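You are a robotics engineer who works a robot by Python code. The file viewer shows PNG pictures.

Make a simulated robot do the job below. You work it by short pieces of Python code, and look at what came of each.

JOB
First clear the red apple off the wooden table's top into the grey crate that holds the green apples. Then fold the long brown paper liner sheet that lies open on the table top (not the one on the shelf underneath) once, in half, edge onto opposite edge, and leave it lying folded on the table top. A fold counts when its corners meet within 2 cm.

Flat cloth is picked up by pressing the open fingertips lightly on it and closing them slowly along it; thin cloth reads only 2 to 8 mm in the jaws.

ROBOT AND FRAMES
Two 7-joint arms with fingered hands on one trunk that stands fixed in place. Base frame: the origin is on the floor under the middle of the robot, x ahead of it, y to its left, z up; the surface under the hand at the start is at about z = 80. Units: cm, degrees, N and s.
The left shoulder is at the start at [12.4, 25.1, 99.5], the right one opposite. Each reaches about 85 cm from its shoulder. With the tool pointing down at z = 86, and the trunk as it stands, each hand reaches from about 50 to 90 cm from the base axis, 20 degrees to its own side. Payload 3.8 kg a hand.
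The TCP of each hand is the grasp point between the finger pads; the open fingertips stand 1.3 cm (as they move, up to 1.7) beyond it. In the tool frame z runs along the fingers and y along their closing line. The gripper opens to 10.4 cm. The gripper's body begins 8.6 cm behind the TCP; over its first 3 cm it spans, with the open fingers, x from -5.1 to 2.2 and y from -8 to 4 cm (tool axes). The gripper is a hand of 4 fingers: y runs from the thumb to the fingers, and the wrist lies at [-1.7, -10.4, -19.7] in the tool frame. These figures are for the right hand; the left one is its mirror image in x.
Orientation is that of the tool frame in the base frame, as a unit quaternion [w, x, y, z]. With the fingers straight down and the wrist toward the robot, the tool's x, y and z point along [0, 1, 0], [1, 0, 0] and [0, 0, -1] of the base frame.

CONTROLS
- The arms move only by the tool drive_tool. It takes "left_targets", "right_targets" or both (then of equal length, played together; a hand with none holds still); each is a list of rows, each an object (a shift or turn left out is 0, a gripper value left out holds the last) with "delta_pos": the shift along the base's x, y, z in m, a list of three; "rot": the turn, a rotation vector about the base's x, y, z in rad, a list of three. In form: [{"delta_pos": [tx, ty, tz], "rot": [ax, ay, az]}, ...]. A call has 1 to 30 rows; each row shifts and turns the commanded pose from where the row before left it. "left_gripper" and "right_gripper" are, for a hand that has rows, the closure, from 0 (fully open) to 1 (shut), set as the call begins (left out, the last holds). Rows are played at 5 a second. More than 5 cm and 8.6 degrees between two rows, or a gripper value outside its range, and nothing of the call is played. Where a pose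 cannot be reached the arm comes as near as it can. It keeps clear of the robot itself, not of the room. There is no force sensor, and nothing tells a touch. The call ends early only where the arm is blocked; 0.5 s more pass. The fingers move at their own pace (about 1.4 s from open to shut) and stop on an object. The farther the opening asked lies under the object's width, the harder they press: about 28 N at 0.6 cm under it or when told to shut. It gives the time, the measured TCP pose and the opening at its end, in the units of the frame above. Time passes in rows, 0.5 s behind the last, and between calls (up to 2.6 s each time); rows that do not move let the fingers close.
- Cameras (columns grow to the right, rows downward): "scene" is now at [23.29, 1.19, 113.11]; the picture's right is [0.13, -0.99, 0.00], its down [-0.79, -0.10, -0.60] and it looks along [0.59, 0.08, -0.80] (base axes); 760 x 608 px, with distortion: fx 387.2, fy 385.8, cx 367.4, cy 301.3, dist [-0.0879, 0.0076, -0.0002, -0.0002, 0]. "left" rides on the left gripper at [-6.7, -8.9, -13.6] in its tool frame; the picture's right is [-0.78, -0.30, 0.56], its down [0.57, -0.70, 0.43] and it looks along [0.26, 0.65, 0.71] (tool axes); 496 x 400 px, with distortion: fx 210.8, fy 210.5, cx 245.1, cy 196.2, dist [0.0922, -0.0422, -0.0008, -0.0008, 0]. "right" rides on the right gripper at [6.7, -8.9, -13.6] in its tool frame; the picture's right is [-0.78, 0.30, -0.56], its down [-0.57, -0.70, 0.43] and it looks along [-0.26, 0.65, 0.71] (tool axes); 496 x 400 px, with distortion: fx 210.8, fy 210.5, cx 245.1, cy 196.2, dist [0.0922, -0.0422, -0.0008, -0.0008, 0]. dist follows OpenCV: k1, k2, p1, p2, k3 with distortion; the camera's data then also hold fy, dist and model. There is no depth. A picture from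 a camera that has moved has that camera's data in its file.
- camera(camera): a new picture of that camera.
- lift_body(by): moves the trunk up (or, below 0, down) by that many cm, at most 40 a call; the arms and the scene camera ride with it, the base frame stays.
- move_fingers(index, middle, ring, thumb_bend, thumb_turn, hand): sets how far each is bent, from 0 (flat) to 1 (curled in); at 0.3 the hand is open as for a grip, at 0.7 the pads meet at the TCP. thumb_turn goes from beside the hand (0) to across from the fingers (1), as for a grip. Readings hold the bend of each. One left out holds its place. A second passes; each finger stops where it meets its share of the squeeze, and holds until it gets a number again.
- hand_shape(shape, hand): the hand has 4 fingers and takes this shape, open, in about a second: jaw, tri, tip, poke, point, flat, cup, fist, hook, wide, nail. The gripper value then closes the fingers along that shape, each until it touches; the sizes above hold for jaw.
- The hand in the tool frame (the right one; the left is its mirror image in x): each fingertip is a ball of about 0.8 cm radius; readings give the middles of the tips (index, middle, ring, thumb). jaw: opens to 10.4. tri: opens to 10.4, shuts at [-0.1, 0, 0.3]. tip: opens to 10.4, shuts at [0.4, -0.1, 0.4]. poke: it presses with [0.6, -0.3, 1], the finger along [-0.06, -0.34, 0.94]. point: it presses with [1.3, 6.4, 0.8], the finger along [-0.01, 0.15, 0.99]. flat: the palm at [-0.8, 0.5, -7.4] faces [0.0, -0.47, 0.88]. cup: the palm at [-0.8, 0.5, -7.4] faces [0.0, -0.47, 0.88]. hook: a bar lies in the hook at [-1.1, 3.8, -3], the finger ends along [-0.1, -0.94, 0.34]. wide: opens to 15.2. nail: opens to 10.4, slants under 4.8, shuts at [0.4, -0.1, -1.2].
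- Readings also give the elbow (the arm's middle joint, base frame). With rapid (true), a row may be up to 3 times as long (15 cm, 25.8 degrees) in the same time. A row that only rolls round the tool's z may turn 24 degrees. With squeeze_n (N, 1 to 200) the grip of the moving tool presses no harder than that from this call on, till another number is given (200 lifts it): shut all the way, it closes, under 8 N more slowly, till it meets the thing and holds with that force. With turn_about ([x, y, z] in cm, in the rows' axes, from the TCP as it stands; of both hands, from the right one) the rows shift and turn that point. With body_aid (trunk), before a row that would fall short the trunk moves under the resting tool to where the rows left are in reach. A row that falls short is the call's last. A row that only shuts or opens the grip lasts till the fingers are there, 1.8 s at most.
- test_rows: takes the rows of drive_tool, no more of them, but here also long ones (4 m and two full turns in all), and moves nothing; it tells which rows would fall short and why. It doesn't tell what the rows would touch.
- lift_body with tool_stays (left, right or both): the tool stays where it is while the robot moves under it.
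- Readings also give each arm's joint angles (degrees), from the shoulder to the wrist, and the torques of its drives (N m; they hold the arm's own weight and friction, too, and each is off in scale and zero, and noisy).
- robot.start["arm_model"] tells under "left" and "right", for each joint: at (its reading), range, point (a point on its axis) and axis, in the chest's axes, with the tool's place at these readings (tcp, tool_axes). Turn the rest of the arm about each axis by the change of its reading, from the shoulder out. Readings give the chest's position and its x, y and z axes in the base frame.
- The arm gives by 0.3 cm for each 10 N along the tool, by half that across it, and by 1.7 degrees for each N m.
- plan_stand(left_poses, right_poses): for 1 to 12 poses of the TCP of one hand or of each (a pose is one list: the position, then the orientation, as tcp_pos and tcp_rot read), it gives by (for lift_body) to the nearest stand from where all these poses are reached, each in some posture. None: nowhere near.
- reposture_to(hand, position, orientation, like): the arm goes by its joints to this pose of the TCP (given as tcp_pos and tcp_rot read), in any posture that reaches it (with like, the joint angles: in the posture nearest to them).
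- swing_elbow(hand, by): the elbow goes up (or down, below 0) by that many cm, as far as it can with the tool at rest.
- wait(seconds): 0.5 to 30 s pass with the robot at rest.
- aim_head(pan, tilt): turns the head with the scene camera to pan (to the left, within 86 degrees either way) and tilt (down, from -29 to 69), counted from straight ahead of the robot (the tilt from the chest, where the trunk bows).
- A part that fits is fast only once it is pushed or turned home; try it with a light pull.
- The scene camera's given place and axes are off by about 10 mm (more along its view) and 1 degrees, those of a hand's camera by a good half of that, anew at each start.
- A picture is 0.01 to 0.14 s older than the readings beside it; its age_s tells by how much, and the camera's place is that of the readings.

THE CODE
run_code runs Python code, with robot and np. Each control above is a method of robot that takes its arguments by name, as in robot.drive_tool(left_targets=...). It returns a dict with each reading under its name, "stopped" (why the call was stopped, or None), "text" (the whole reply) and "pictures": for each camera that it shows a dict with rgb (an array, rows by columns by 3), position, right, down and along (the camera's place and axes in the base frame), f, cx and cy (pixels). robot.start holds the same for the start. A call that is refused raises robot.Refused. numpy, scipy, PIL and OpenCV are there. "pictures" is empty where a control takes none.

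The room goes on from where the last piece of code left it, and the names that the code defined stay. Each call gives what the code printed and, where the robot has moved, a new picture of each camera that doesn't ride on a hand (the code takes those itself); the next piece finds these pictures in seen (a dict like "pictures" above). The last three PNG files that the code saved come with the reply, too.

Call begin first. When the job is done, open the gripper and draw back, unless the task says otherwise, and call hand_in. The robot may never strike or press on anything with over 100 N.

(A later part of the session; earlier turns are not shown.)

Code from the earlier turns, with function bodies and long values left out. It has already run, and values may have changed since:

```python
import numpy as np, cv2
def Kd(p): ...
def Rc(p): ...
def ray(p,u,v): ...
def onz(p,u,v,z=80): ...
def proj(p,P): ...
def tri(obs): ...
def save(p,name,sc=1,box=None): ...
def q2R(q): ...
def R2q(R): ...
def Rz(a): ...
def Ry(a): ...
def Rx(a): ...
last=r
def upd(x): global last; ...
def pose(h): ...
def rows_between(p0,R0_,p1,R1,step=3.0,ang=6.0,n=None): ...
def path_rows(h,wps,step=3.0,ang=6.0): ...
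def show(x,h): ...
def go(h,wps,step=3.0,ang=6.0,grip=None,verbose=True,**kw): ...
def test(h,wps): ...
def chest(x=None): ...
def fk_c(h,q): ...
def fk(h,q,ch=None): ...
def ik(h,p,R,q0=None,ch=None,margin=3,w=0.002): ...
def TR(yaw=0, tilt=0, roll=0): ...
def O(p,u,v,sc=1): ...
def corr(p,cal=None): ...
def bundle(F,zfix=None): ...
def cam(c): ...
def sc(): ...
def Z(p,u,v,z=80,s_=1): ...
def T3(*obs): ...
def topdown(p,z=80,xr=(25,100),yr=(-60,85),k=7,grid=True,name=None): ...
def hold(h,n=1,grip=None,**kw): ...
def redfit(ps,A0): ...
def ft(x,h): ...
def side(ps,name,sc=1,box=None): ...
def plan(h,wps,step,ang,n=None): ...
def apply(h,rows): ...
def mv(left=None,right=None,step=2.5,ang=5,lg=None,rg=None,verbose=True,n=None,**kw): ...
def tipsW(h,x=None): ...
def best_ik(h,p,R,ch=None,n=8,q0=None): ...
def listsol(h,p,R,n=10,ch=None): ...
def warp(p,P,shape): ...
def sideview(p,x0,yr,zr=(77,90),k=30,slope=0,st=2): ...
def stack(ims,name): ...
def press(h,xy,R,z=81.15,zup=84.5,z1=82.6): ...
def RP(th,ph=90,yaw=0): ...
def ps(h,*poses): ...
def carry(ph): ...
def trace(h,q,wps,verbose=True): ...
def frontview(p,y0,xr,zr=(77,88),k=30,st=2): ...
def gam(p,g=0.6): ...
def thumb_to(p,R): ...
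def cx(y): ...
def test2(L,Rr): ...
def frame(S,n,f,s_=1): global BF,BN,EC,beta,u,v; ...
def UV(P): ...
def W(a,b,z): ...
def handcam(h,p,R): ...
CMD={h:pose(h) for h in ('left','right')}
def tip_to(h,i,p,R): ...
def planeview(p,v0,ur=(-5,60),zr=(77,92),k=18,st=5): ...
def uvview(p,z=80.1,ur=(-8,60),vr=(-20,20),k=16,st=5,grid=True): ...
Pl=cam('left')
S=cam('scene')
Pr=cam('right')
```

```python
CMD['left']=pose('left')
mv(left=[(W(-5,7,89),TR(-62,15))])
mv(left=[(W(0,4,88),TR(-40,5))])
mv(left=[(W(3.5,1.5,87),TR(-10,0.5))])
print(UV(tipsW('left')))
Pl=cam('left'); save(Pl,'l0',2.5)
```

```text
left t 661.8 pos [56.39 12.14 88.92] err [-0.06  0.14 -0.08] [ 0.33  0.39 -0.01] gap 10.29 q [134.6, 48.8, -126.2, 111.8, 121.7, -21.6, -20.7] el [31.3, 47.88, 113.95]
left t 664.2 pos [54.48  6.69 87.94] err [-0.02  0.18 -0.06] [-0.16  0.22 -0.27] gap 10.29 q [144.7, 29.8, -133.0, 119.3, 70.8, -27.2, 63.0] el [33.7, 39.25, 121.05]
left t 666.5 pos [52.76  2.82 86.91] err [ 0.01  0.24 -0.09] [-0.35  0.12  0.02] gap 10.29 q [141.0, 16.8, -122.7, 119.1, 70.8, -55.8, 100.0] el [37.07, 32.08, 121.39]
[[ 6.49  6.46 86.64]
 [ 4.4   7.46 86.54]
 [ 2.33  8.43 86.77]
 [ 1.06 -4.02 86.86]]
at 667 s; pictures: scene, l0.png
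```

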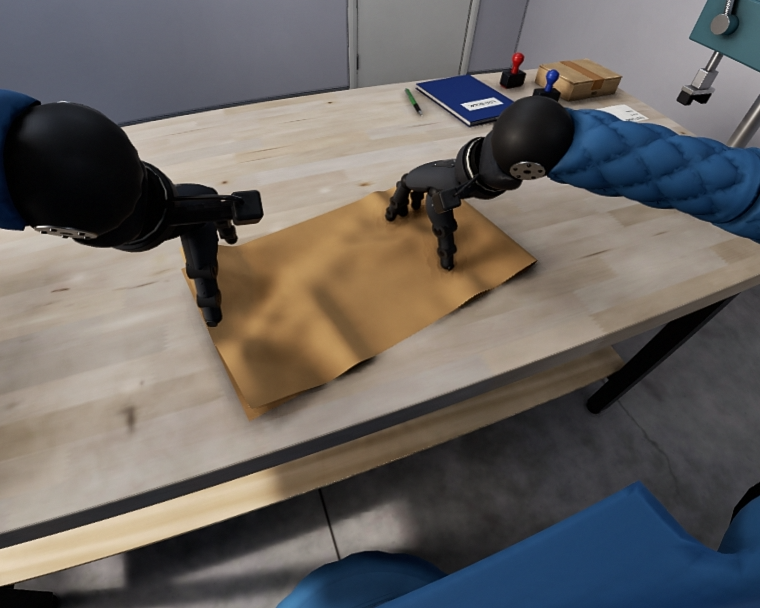

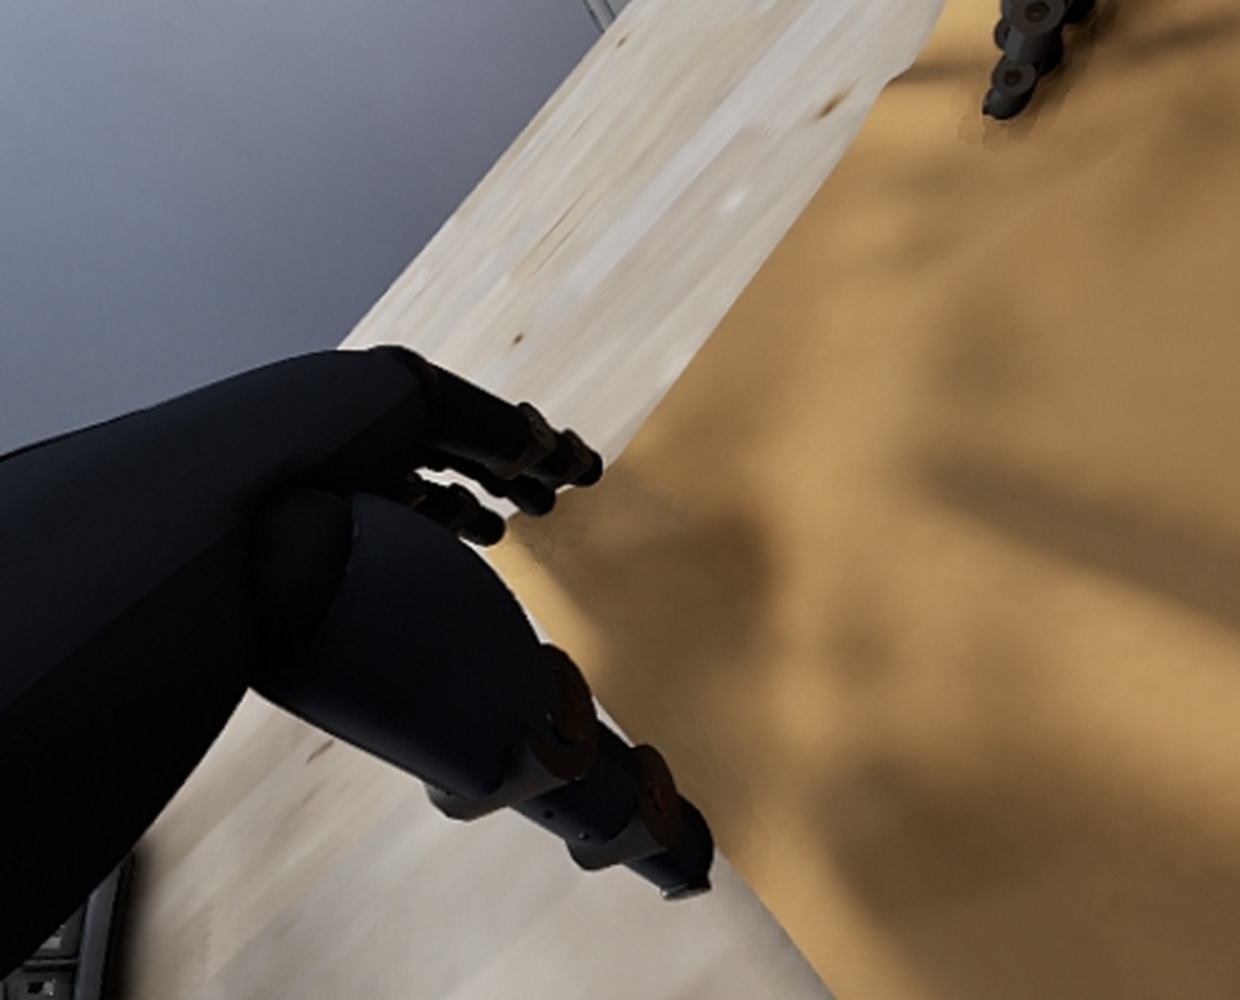

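```python
mv(left=[(W(5.3,0.5,84.5),TR(-8,0.3))])
mv(left=[(W(5.0,0.5,82.2),None)],step=0.6)
mv(left=[(W(5.0,0.5,81.15),None)],step=0.3)
print(UV(tipsW('left')))
S=cam('scene'); save(S,'s0',3.3,(150,150,580,440))
Pl=cam('left'); save(Pl,'l0',2.5)
```

```text
left t 671.1 pos [51.89  0.8  84.46] err [-0.24  0.18 -0.04] [-0.28  0.32 -0.19] gap 10.29 q [135.8, 12.5, -121.4, 117.5, 67.2, -59.2, 105.7] el [38.48, 29.59, 119.74]
left t 673.1 pos [52.31  0.91 82.19] err [ 0.24 -0.   -0.01] [-0.29  0.16 -0.19] gap 10.29 q [131.8, 13.7, -120.3, 118.1, 63.0, -61.9, 106.6] el [39.58, 30.55, 117.25]
left t 674.5 pos [52.01  0.97 81.22] err [-0.06  0.06  0.07] [-0.23 -0.09 -0.28] gap 10.29 q [130.2, 13.3, -121.1, 117.9, 60.9, -62.0, 107.8] el [40.07, 30.1, 116.46]
[[ 8.    5.45 80.95]
 [ 5.88  6.38 80.85]
 [ 3.79  7.29 81.09]
 [ 2.89 -5.19 81.18]]
at 677 s; pictures: scene, s0.png, l0.png
```

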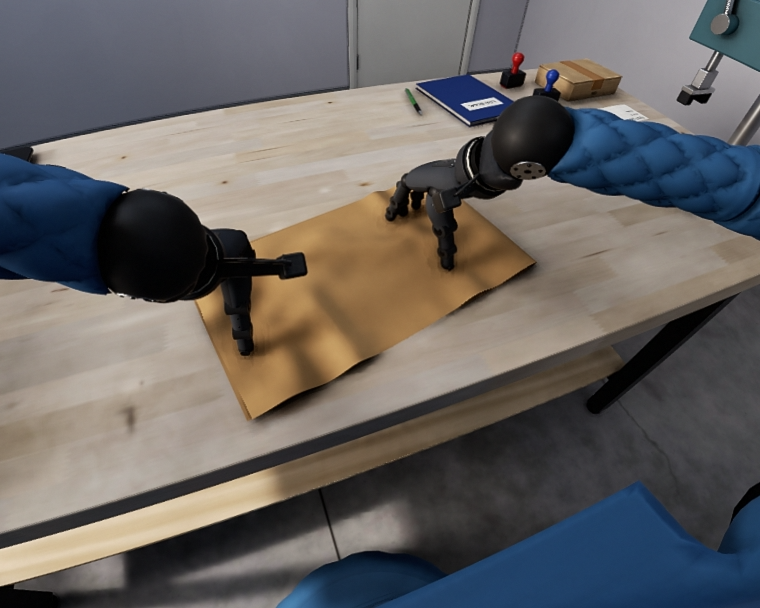

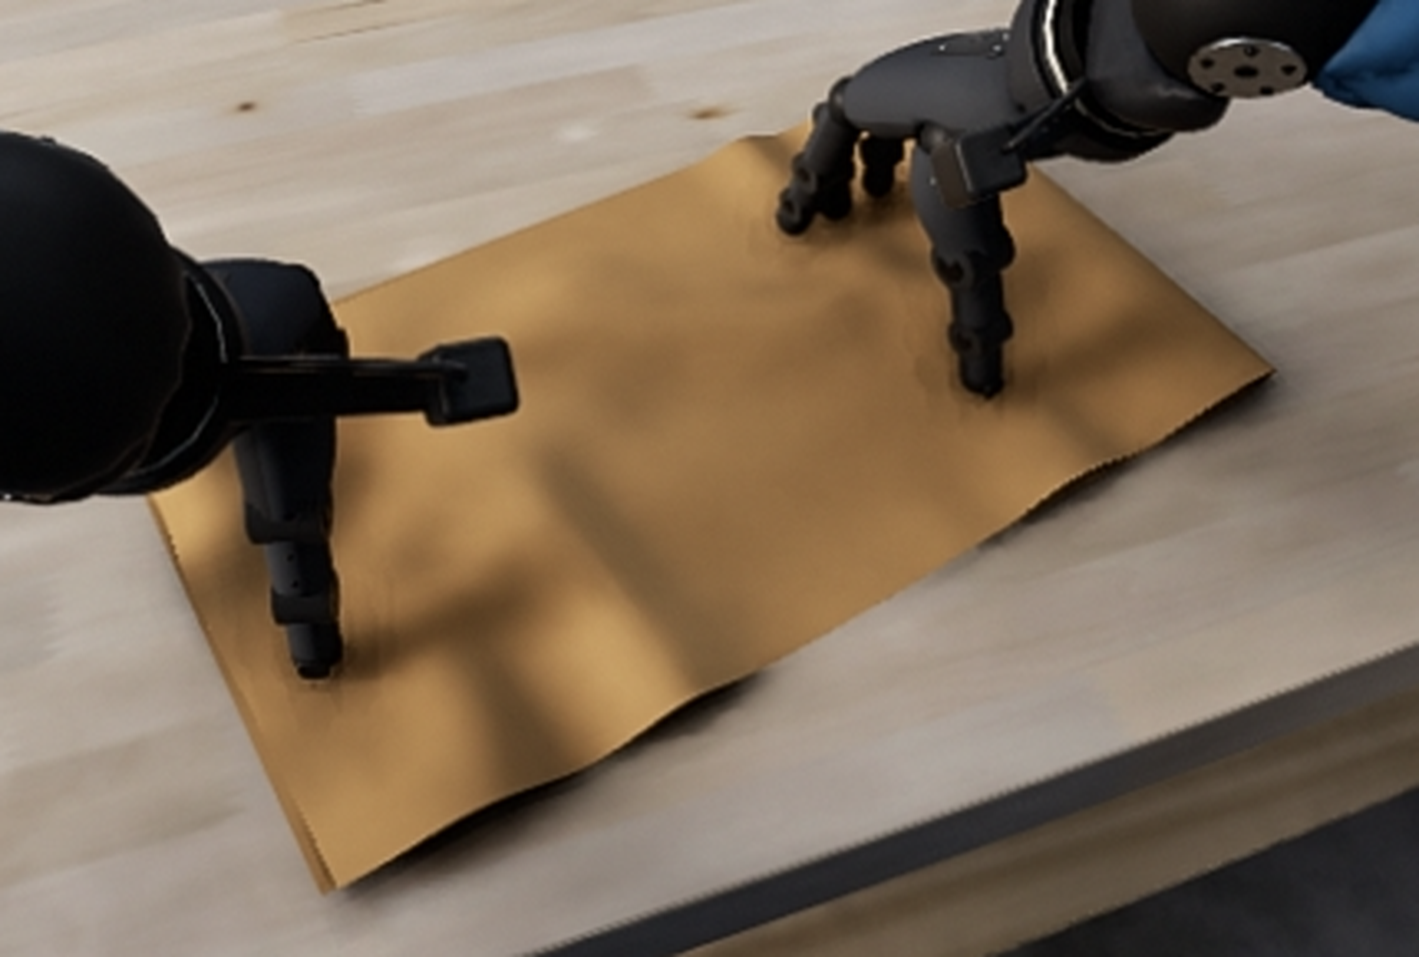

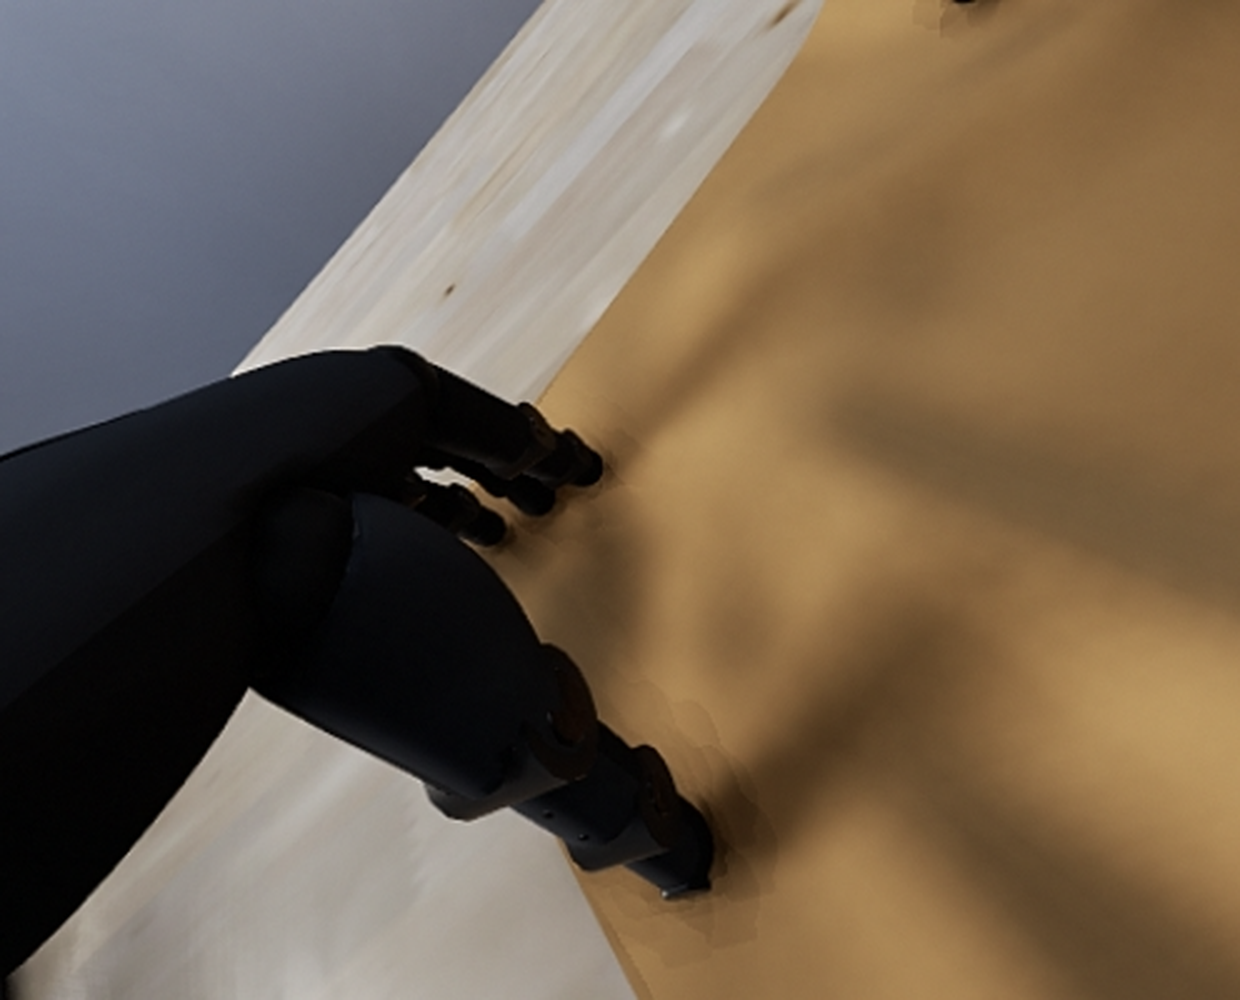

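```python
mv(right=[(W(30.2,-0.3,83.5),None)],step=0.6)
mv(right=[(W(31,-0.3,89),None)],step=1.2)
S=cam('scene'); save(S,'s0',3.3,(150,150,580,440))
Pr=cam('right'); save(Pr,'r0',2.5)
```

```text
right t 680.0 pos [ 56.29 -24.1   83.66] err [-0.02 -0.16  0.16] [ 0.13 -0.49 -0.05] gap 9.63 q [90.1, 61.6, -74.0, 122.8, 57.4, -71.7, 51.8] el [28.3, -52.22, 99.96]
right t 681.8 pos [ 56.55 -24.87  89.06] err [ 0.08 -0.14  0.06] [ 0.12 -0.33 -0.05] gap 9.63 q [95.4, 61.7, -69.7, 121.4, 65.3, -77.0, 48.0] el [28.42, -52.26, 102.09]
at 684 s; pictures: scene, s0.png, r0.png
```

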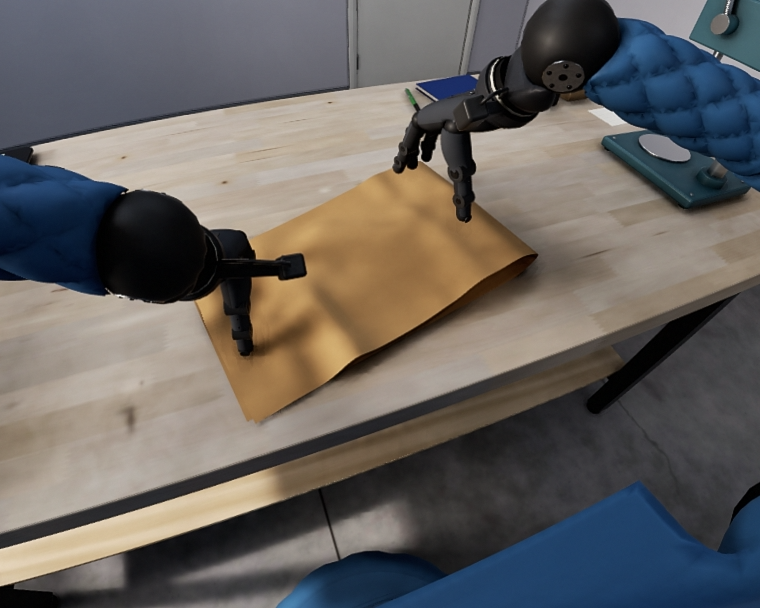

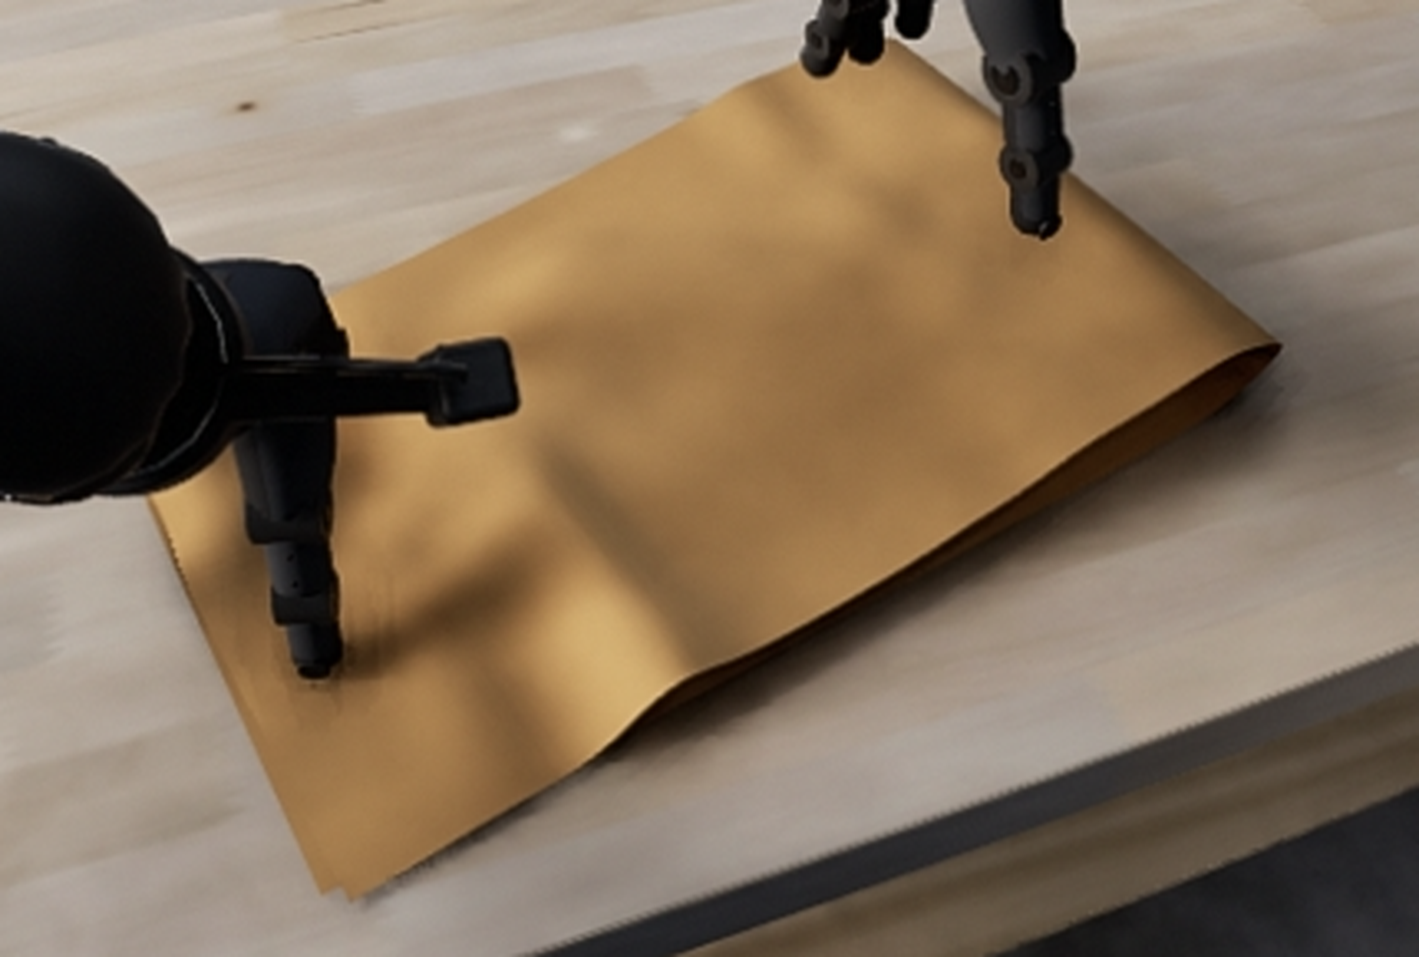

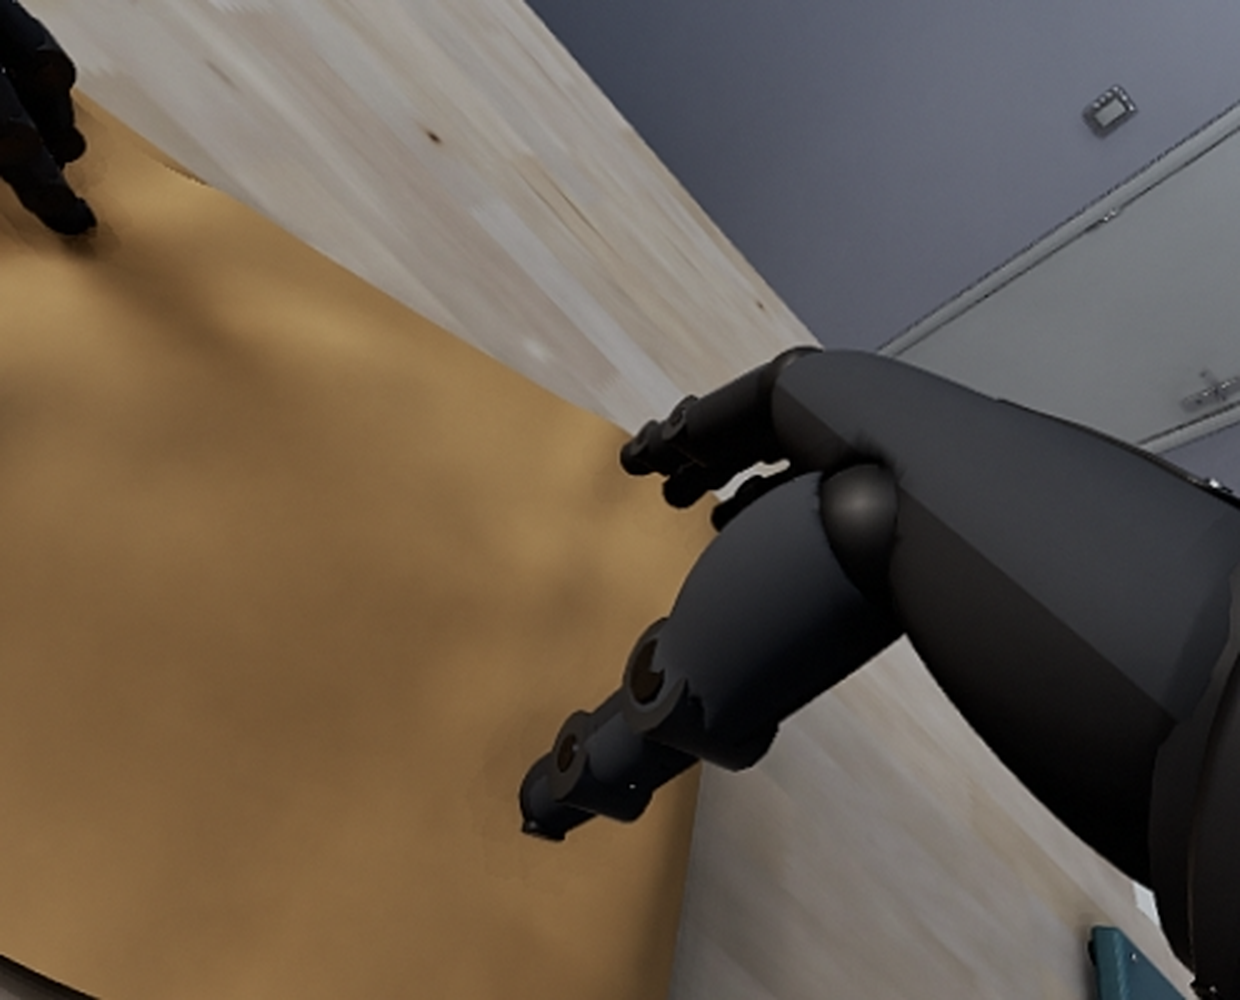

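```python
for z in (80.5,82,83): print(z, UV(Z(S,537.9,254.5,z)), UV(Z(S,150+893/3.3,150+40/3.3,z)))
mv(right=[(W(37.6,-0.5,86),None)],step=1.5)
mv(right=[(W(37.6,-0.5,82.4),None)],step=0.6)
mv(right=[(W(37.6,-0.5,81.1),None)],step=0.3)
print(UV(tipsW('right')))
S=cam('scene'); save(S,'s0',3.3,(150,150,580,440))
Pr=cam('right'); save(Pr,'r0',2.5)
```

```text
80.5 [[ 43.17 -11.25  80.5 ]] [[42.71 15.95 80.5 ]]
82 [[ 41.52 -12.06  82.  ]] [[41.08 14.04 82.  ]]
83 [[ 40.42 -12.6   83.  ]] [[39.99 12.76 83.  ]]
right t 688.2 pos [ 57.52 -31.31  86.22] err [-0.07 -0.07  0.22] [ 0.2  -0.4  -0.05] gap 9.63 q [90.2, 69.6, -70.4, 116.8, 66.5, -67.2, 37.9] el [24.41, -54.28, 101.44]
right t 690.2 pos [ 57.63 -31.42  82.6 ] err [ 0.04 -0.18  0.2 ] [ 0.2  -0.4  -0.05] gap 9.63 q [85.7, 69.8, -71.9, 116.9, 62.0, -62.9, 39.5] el [23.87, -54.56, 100.51]
right t 692.5 pos [ 57.56 -31.51  81.23] err [-0.03 -0.27  0.13] [ 0.2  -0.4  -0.05] gap 9.63 q [84.1, 69.9, -72.5, 116.5, 60.4, -61.1, 39.8] el [24.14, -54.32, 100.44]
[[36.71  5.32 81.02]
 [39.05  5.45 80.95]
 [41.36  5.42 81.43]
 [37.9  -6.59 81.04]]
at 695 s; pictures: scene, s0.png, r0.png
```

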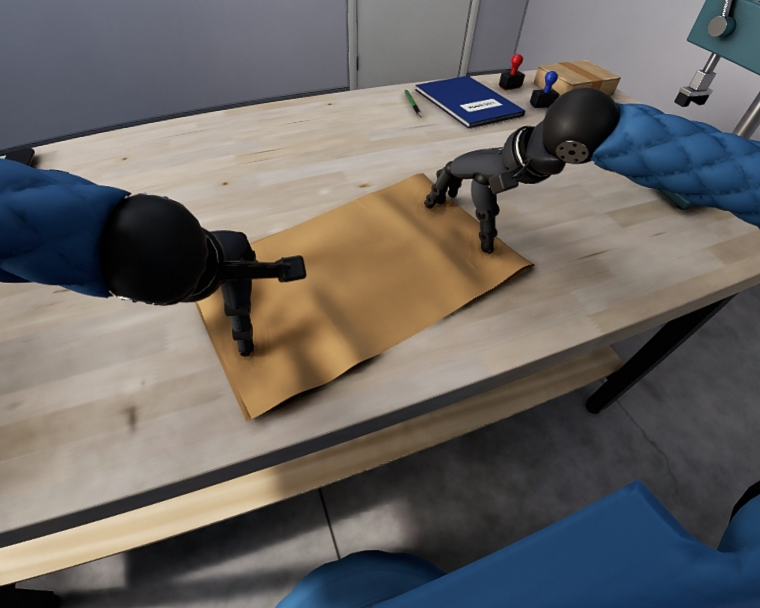

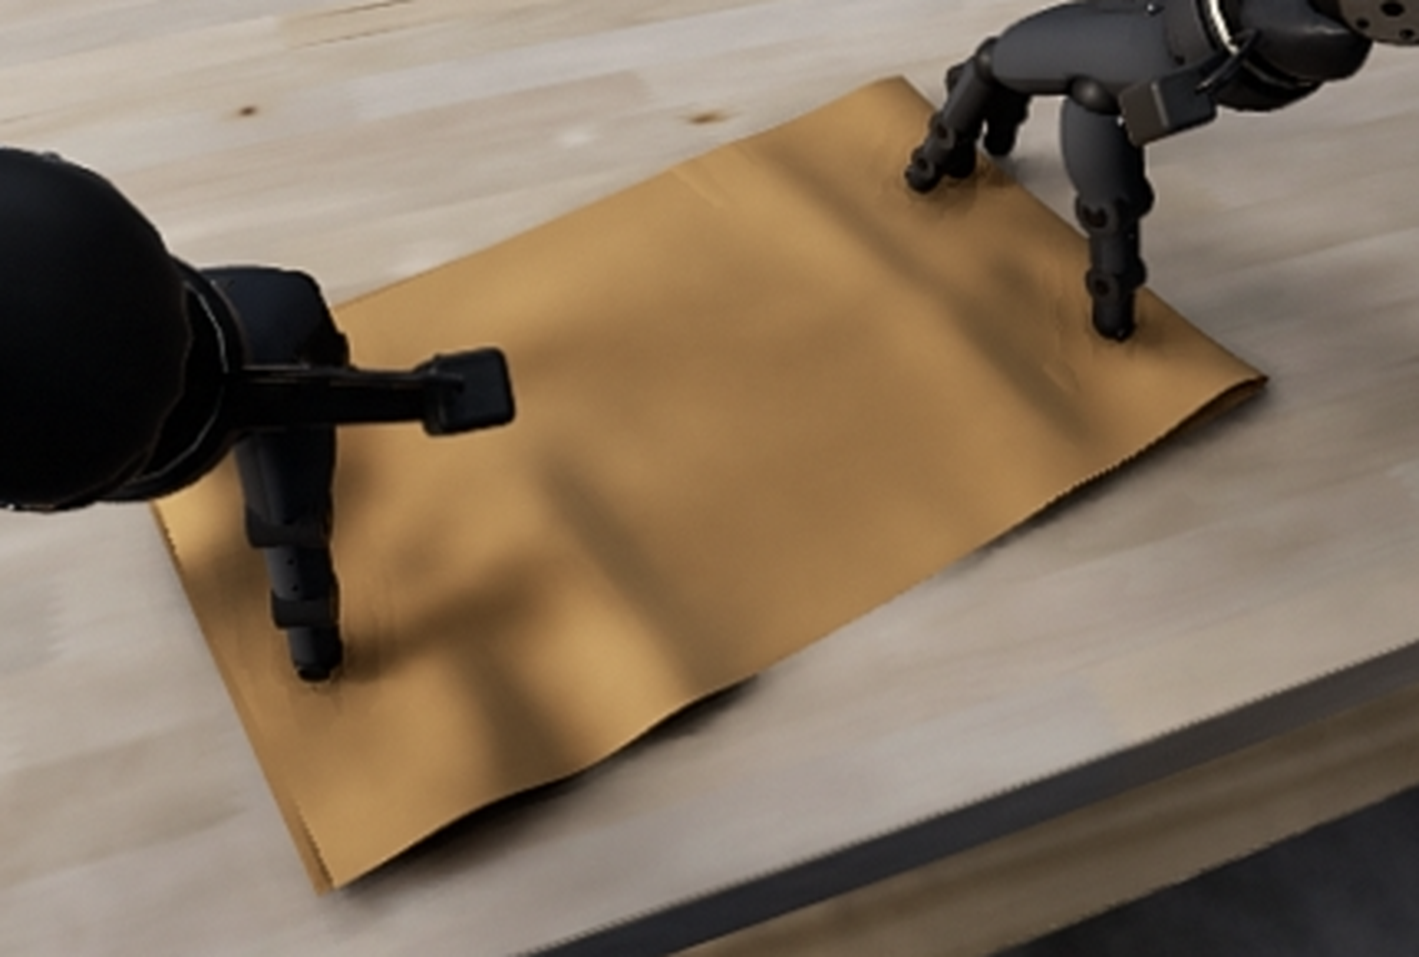

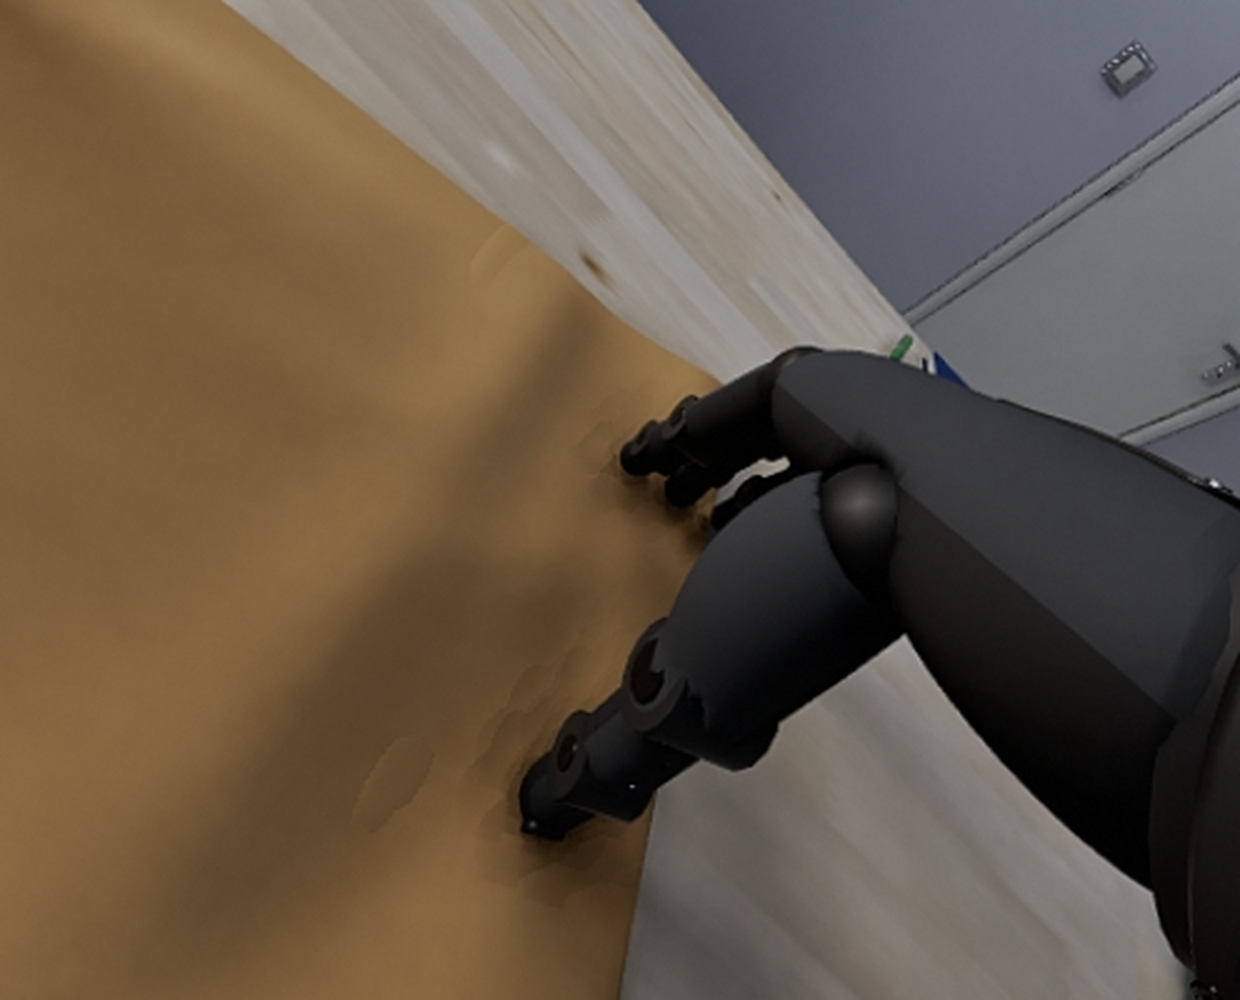

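```python
def dab(h,uu,vv,z=81.1,zup=84.5,R=None):
    p=CMD[h][0].copy(); 
    k=dict(verbose=False)
    mv(**{h:[(np.array([p[0],p[1],zup]),None)]},step=0.9,**k)
    mv(**{h:[(W(uu,vv,zup),R)]},step=2,**k)
    mv(**{h:[(W(uu,vv,82.2),None)]},step=0.7,**k)
    mv(**{h:[(W(uu,vv,z),None)]},step=0.3)
dab('right',38.3,-5.0)
print(UV(tipsW('right')))
S1=cam('scene')
dab('right',38.0,4.3)
print(UV(tipsW('right')))
S2=cam('scene')
mv(right=[(W(38,4.3,84),None)],step=0.8,verbose=False)
mv(right=[(W(42,0,90),None)],step=2)
S=cam('scene'); save(S,'s0',3.3,(150,150,580,440))
side([S1,S2],'s1',2,(330,120,600,330))
```

```text
right t 702.7 pos [ 53.42 -33.01  81.31] err [ 0.1  -0.19  0.21] [ 0.2  -0.4  -0.05] gap 9.63 q [81.0, 78.0, -70.9, 124.4, 60.7, -59.3, 40.9] el [19.8, -55.95, 101.13]
[[ 37.35   0.96  81.1 ]
 [ 39.69   1.09  81.03]
 [ 42.     1.07  81.51]
 [ 38.54 -10.94  81.12]]
right t 710.0 pos [ 62.35 -30.88  81.19] err [-0.02 -0.21  0.09] [ 0.28 -0.31 -0.05] gap 9.64 q [86.7, 62.6, -72.8, 106.2, 62.1, -61.6, 35.5] el [27.68, -52.71, 98.88]
[[37.05 10.14 80.97]
 [39.26 10.31 80.95]
 [41.7  10.24 81.38]
 [38.24 -1.77 81.01]]
right t 714.0 pos [ 58.95 -35.78  90.12] err [-0.   -0.33  0.12] [ 0.37 -0.38 -0.05] gap 9.64 q [93.9, 71.5, -67.4, 109.6, 74.6, -69.2, 27.5] el [23.48, -55.0, 102.94]
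at 715 s; pictures: scene, s0.png, s1.png
```

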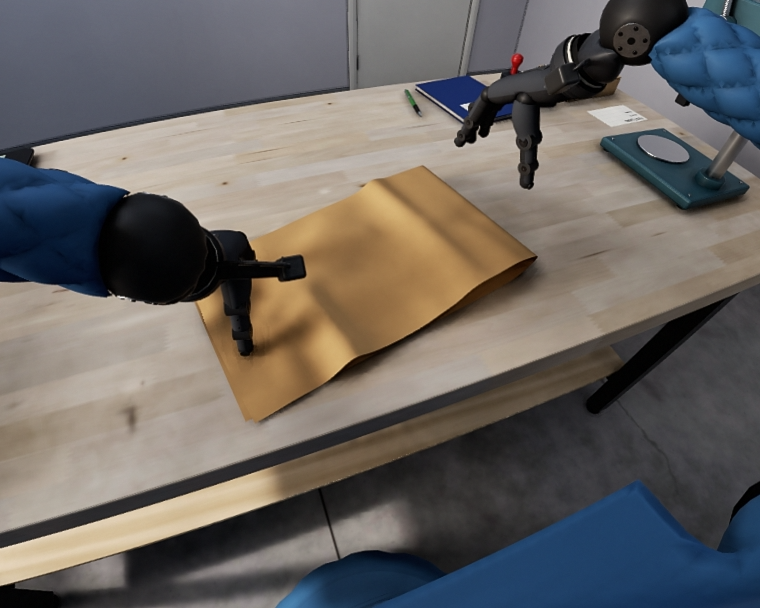

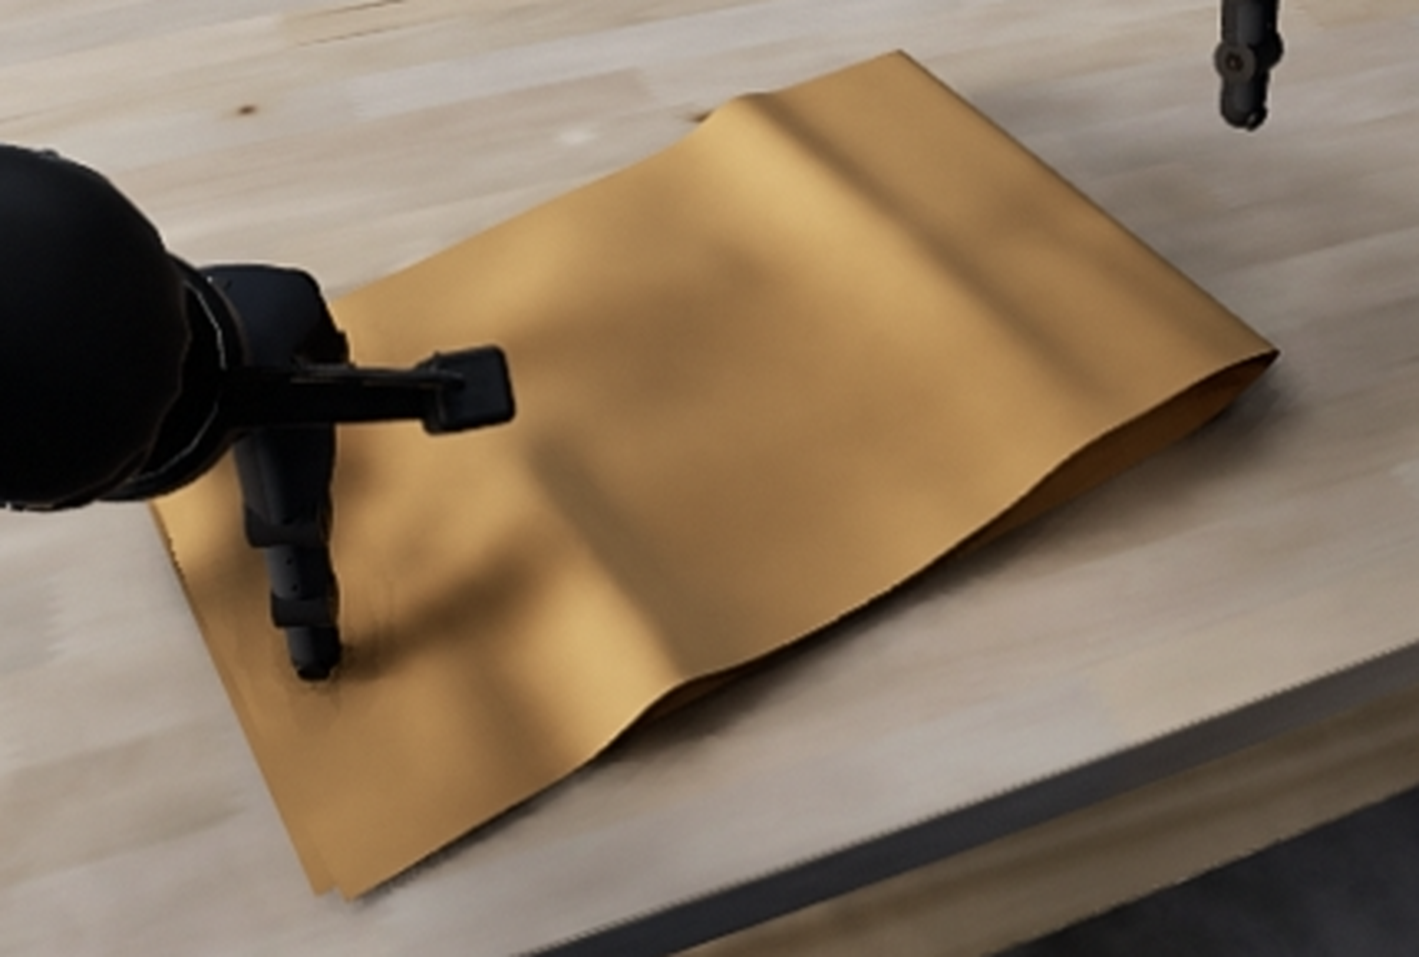

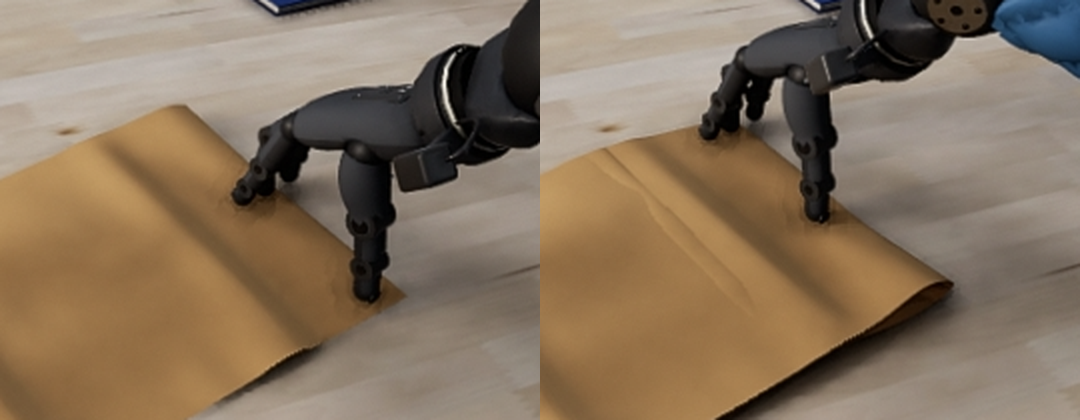

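```python
mv(left=[(W(5.0,0.5,83),None)],step=0.4,verbose=False)
mv(left=[(W(4.5,0.8,88),None)],step=1.2)
mv(left=[(W(0,4,88.5),TR(-40,5))],verbose=False)
mv(left=[(W(-5,7,89),TR(-62,15))],verbose=False)
mv(left=[(W(-9,4,86.5),TR(-62,22))])
S=cam('scene'); save(S,'s0',3.3,(150,150,580,440))
Pl=cam('left'); save(Pl,'l0',2.5)
```

```text
left t 720.1 pos [52.28  1.5  87.86] err [ 0.02  0.04 -0.14] [-0.21  0.23 -0.19] gap 10.33 q [136.3, 17.4, -115.8, 117.9, 71.4, -63.4, 98.9] el [37.96, 32.53, 119.62]
left t 725.9 pos [52.63 15.52 86.37] err [-0.08  0.19 -0.13] [-0.    0.12 -0.09] gap 10.33 q [118.4, 65.6, -113.3, 121.0, 109.6, -20.9, -22.3] el [26.28, 53.47, 106.64]
at 728 s; pictures: scene, s0.png, l0.png
```

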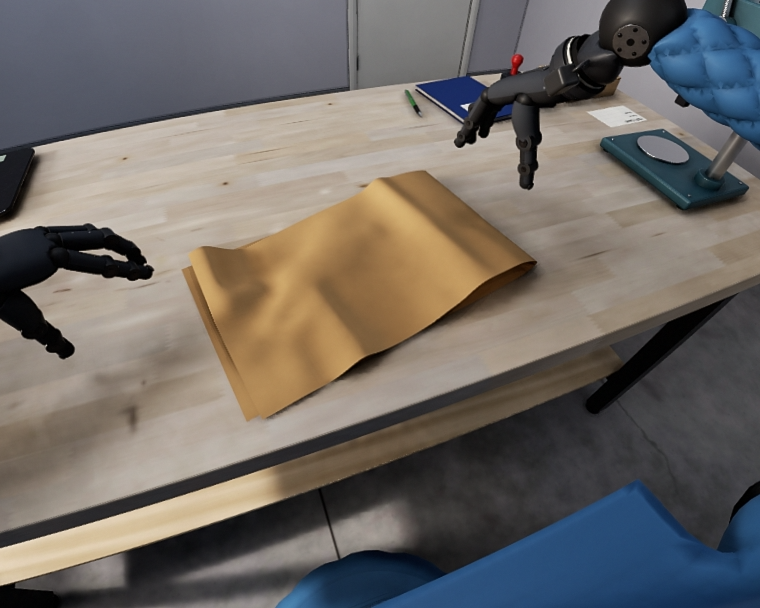

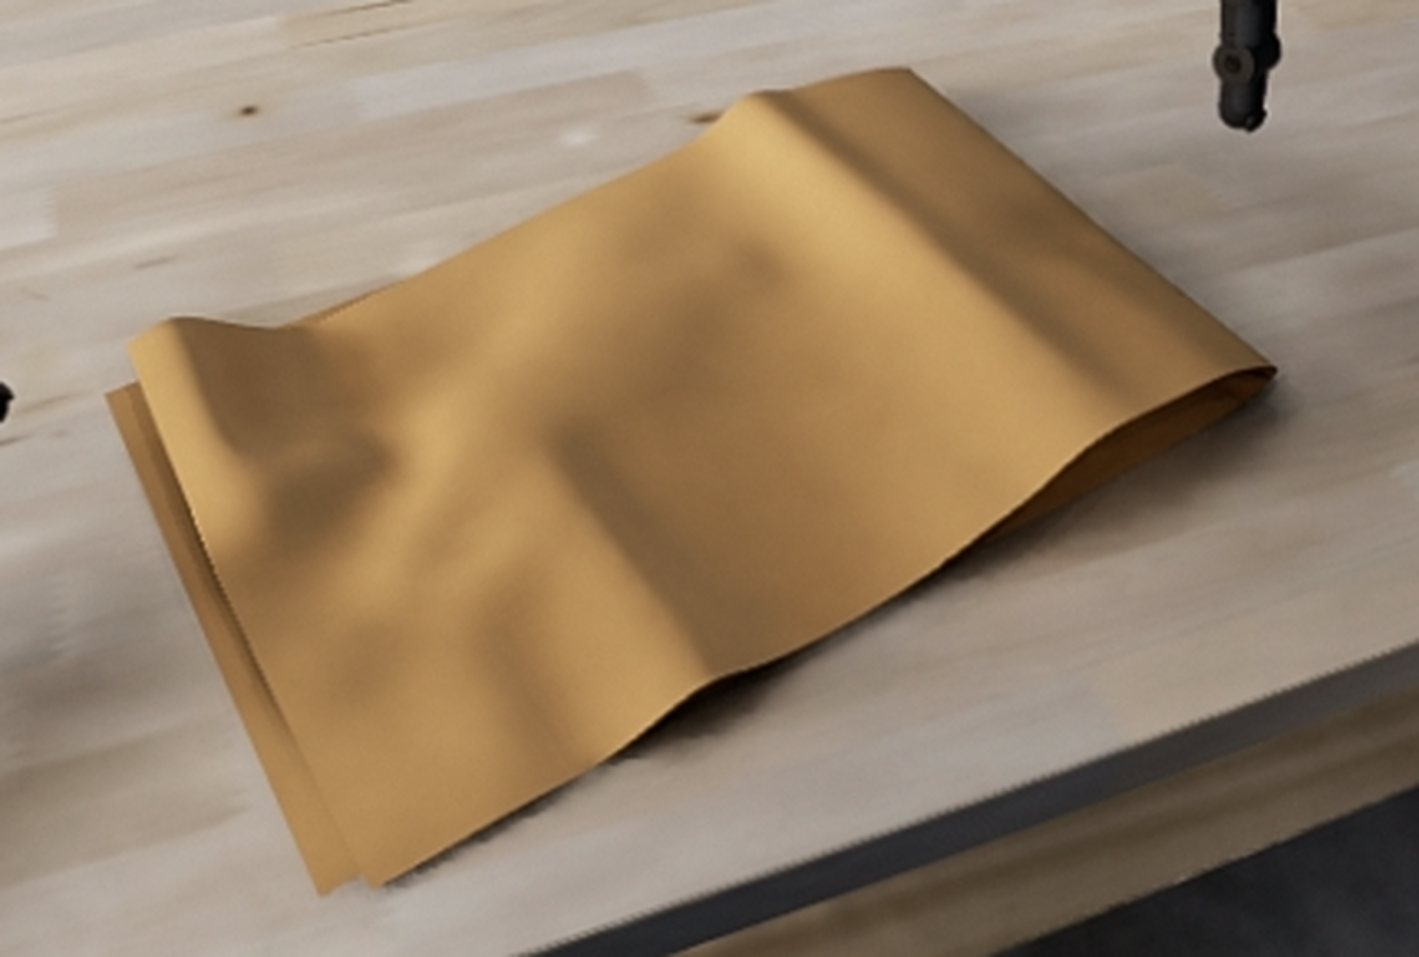

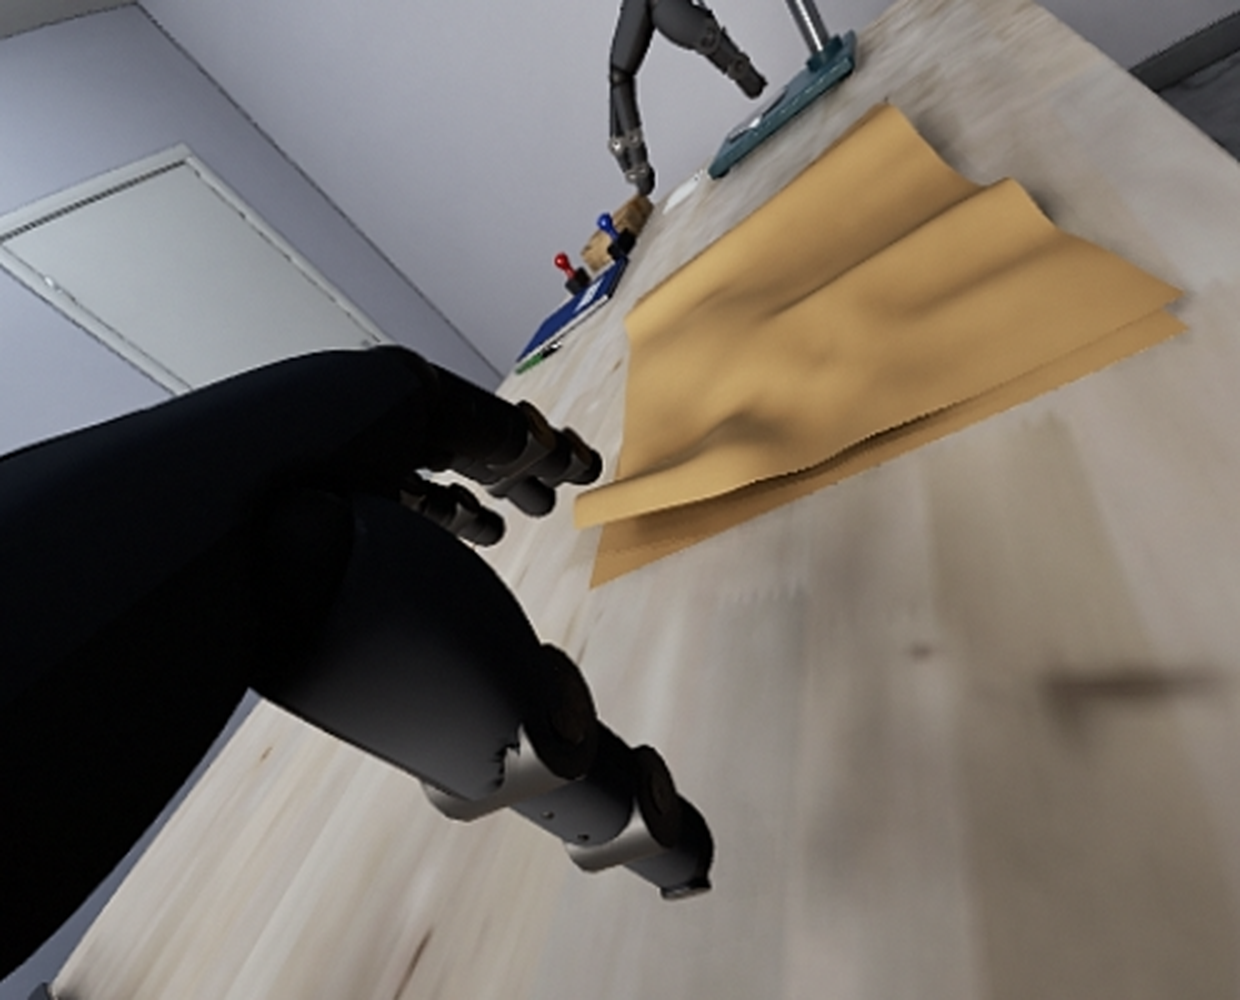

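```python
def Os(S,x,y,k=3.3,o=(150,150)): return O(S,o[0]+x/k,o[1]+y/k)
def corners(S,Pl,d):
    out={}
    for n,(a,b) in d.items():
        r=T3(Os(S,*a),O(Pl,*b,2.5))
        P=r[0] if isinstance(r,tuple) else r
        out[n]=UV(P)[0]; print(n,UV(P)[0], r[1] if isinstance(r,tuple) else '')
    for s in 'nf':
        if 't'+s in out and 'b'+s in out:
            dd=out['t'+s]-out['b'+s]; print(s,dd,np.linalg.norm(dd).round(2))
    return out
c=corners(S,Pl,dict(tf=((128,345),(577,529)),bf=((104,394),(590,588)),tn=((374,890),(1184,293)),bn=((320,895),(1188,328)),
  kink=((178,316),(574,494)),ridge14=((703,680),(1010,177)),ridge31n=((1092,438),(886,103)),ridge31f=((752,91),(626,320))))
save(S,'s1',7,(165,225,290,330))
from PIL import Image
im=planeview(S,-13.3,(-5,50),(77,90),24)
print(type(im))
stack([im],'pv')
```

```text
tf [ 1.27 10.85 82.84] [0. 0.]
bf [-0.44 11.87 80.05] [0.03 0.03]
tn [  1.31 -13.78  80.21] [0.01 0.01]
bn [ -0.22 -13.07  80.09] [0.04 0.04]
kink [ 3.45 10.81 83.57] [0.16 0.16]
ridge14 [ 13.3  -13.41  81.87] [0.08 0.08]
ridge31n [ 29.92 -12.74  84.24] [0.35 0.35]
ridge31f [31.47 12.32 83.16] [0.15 0.15]
n [ 1.53 -0.71  0.12] 1.69
f [ 1.71 -1.02  2.78] 3.42
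<class 'numpy.ndarray'>
at 728 s; pictures: s1.png, pv.png
```

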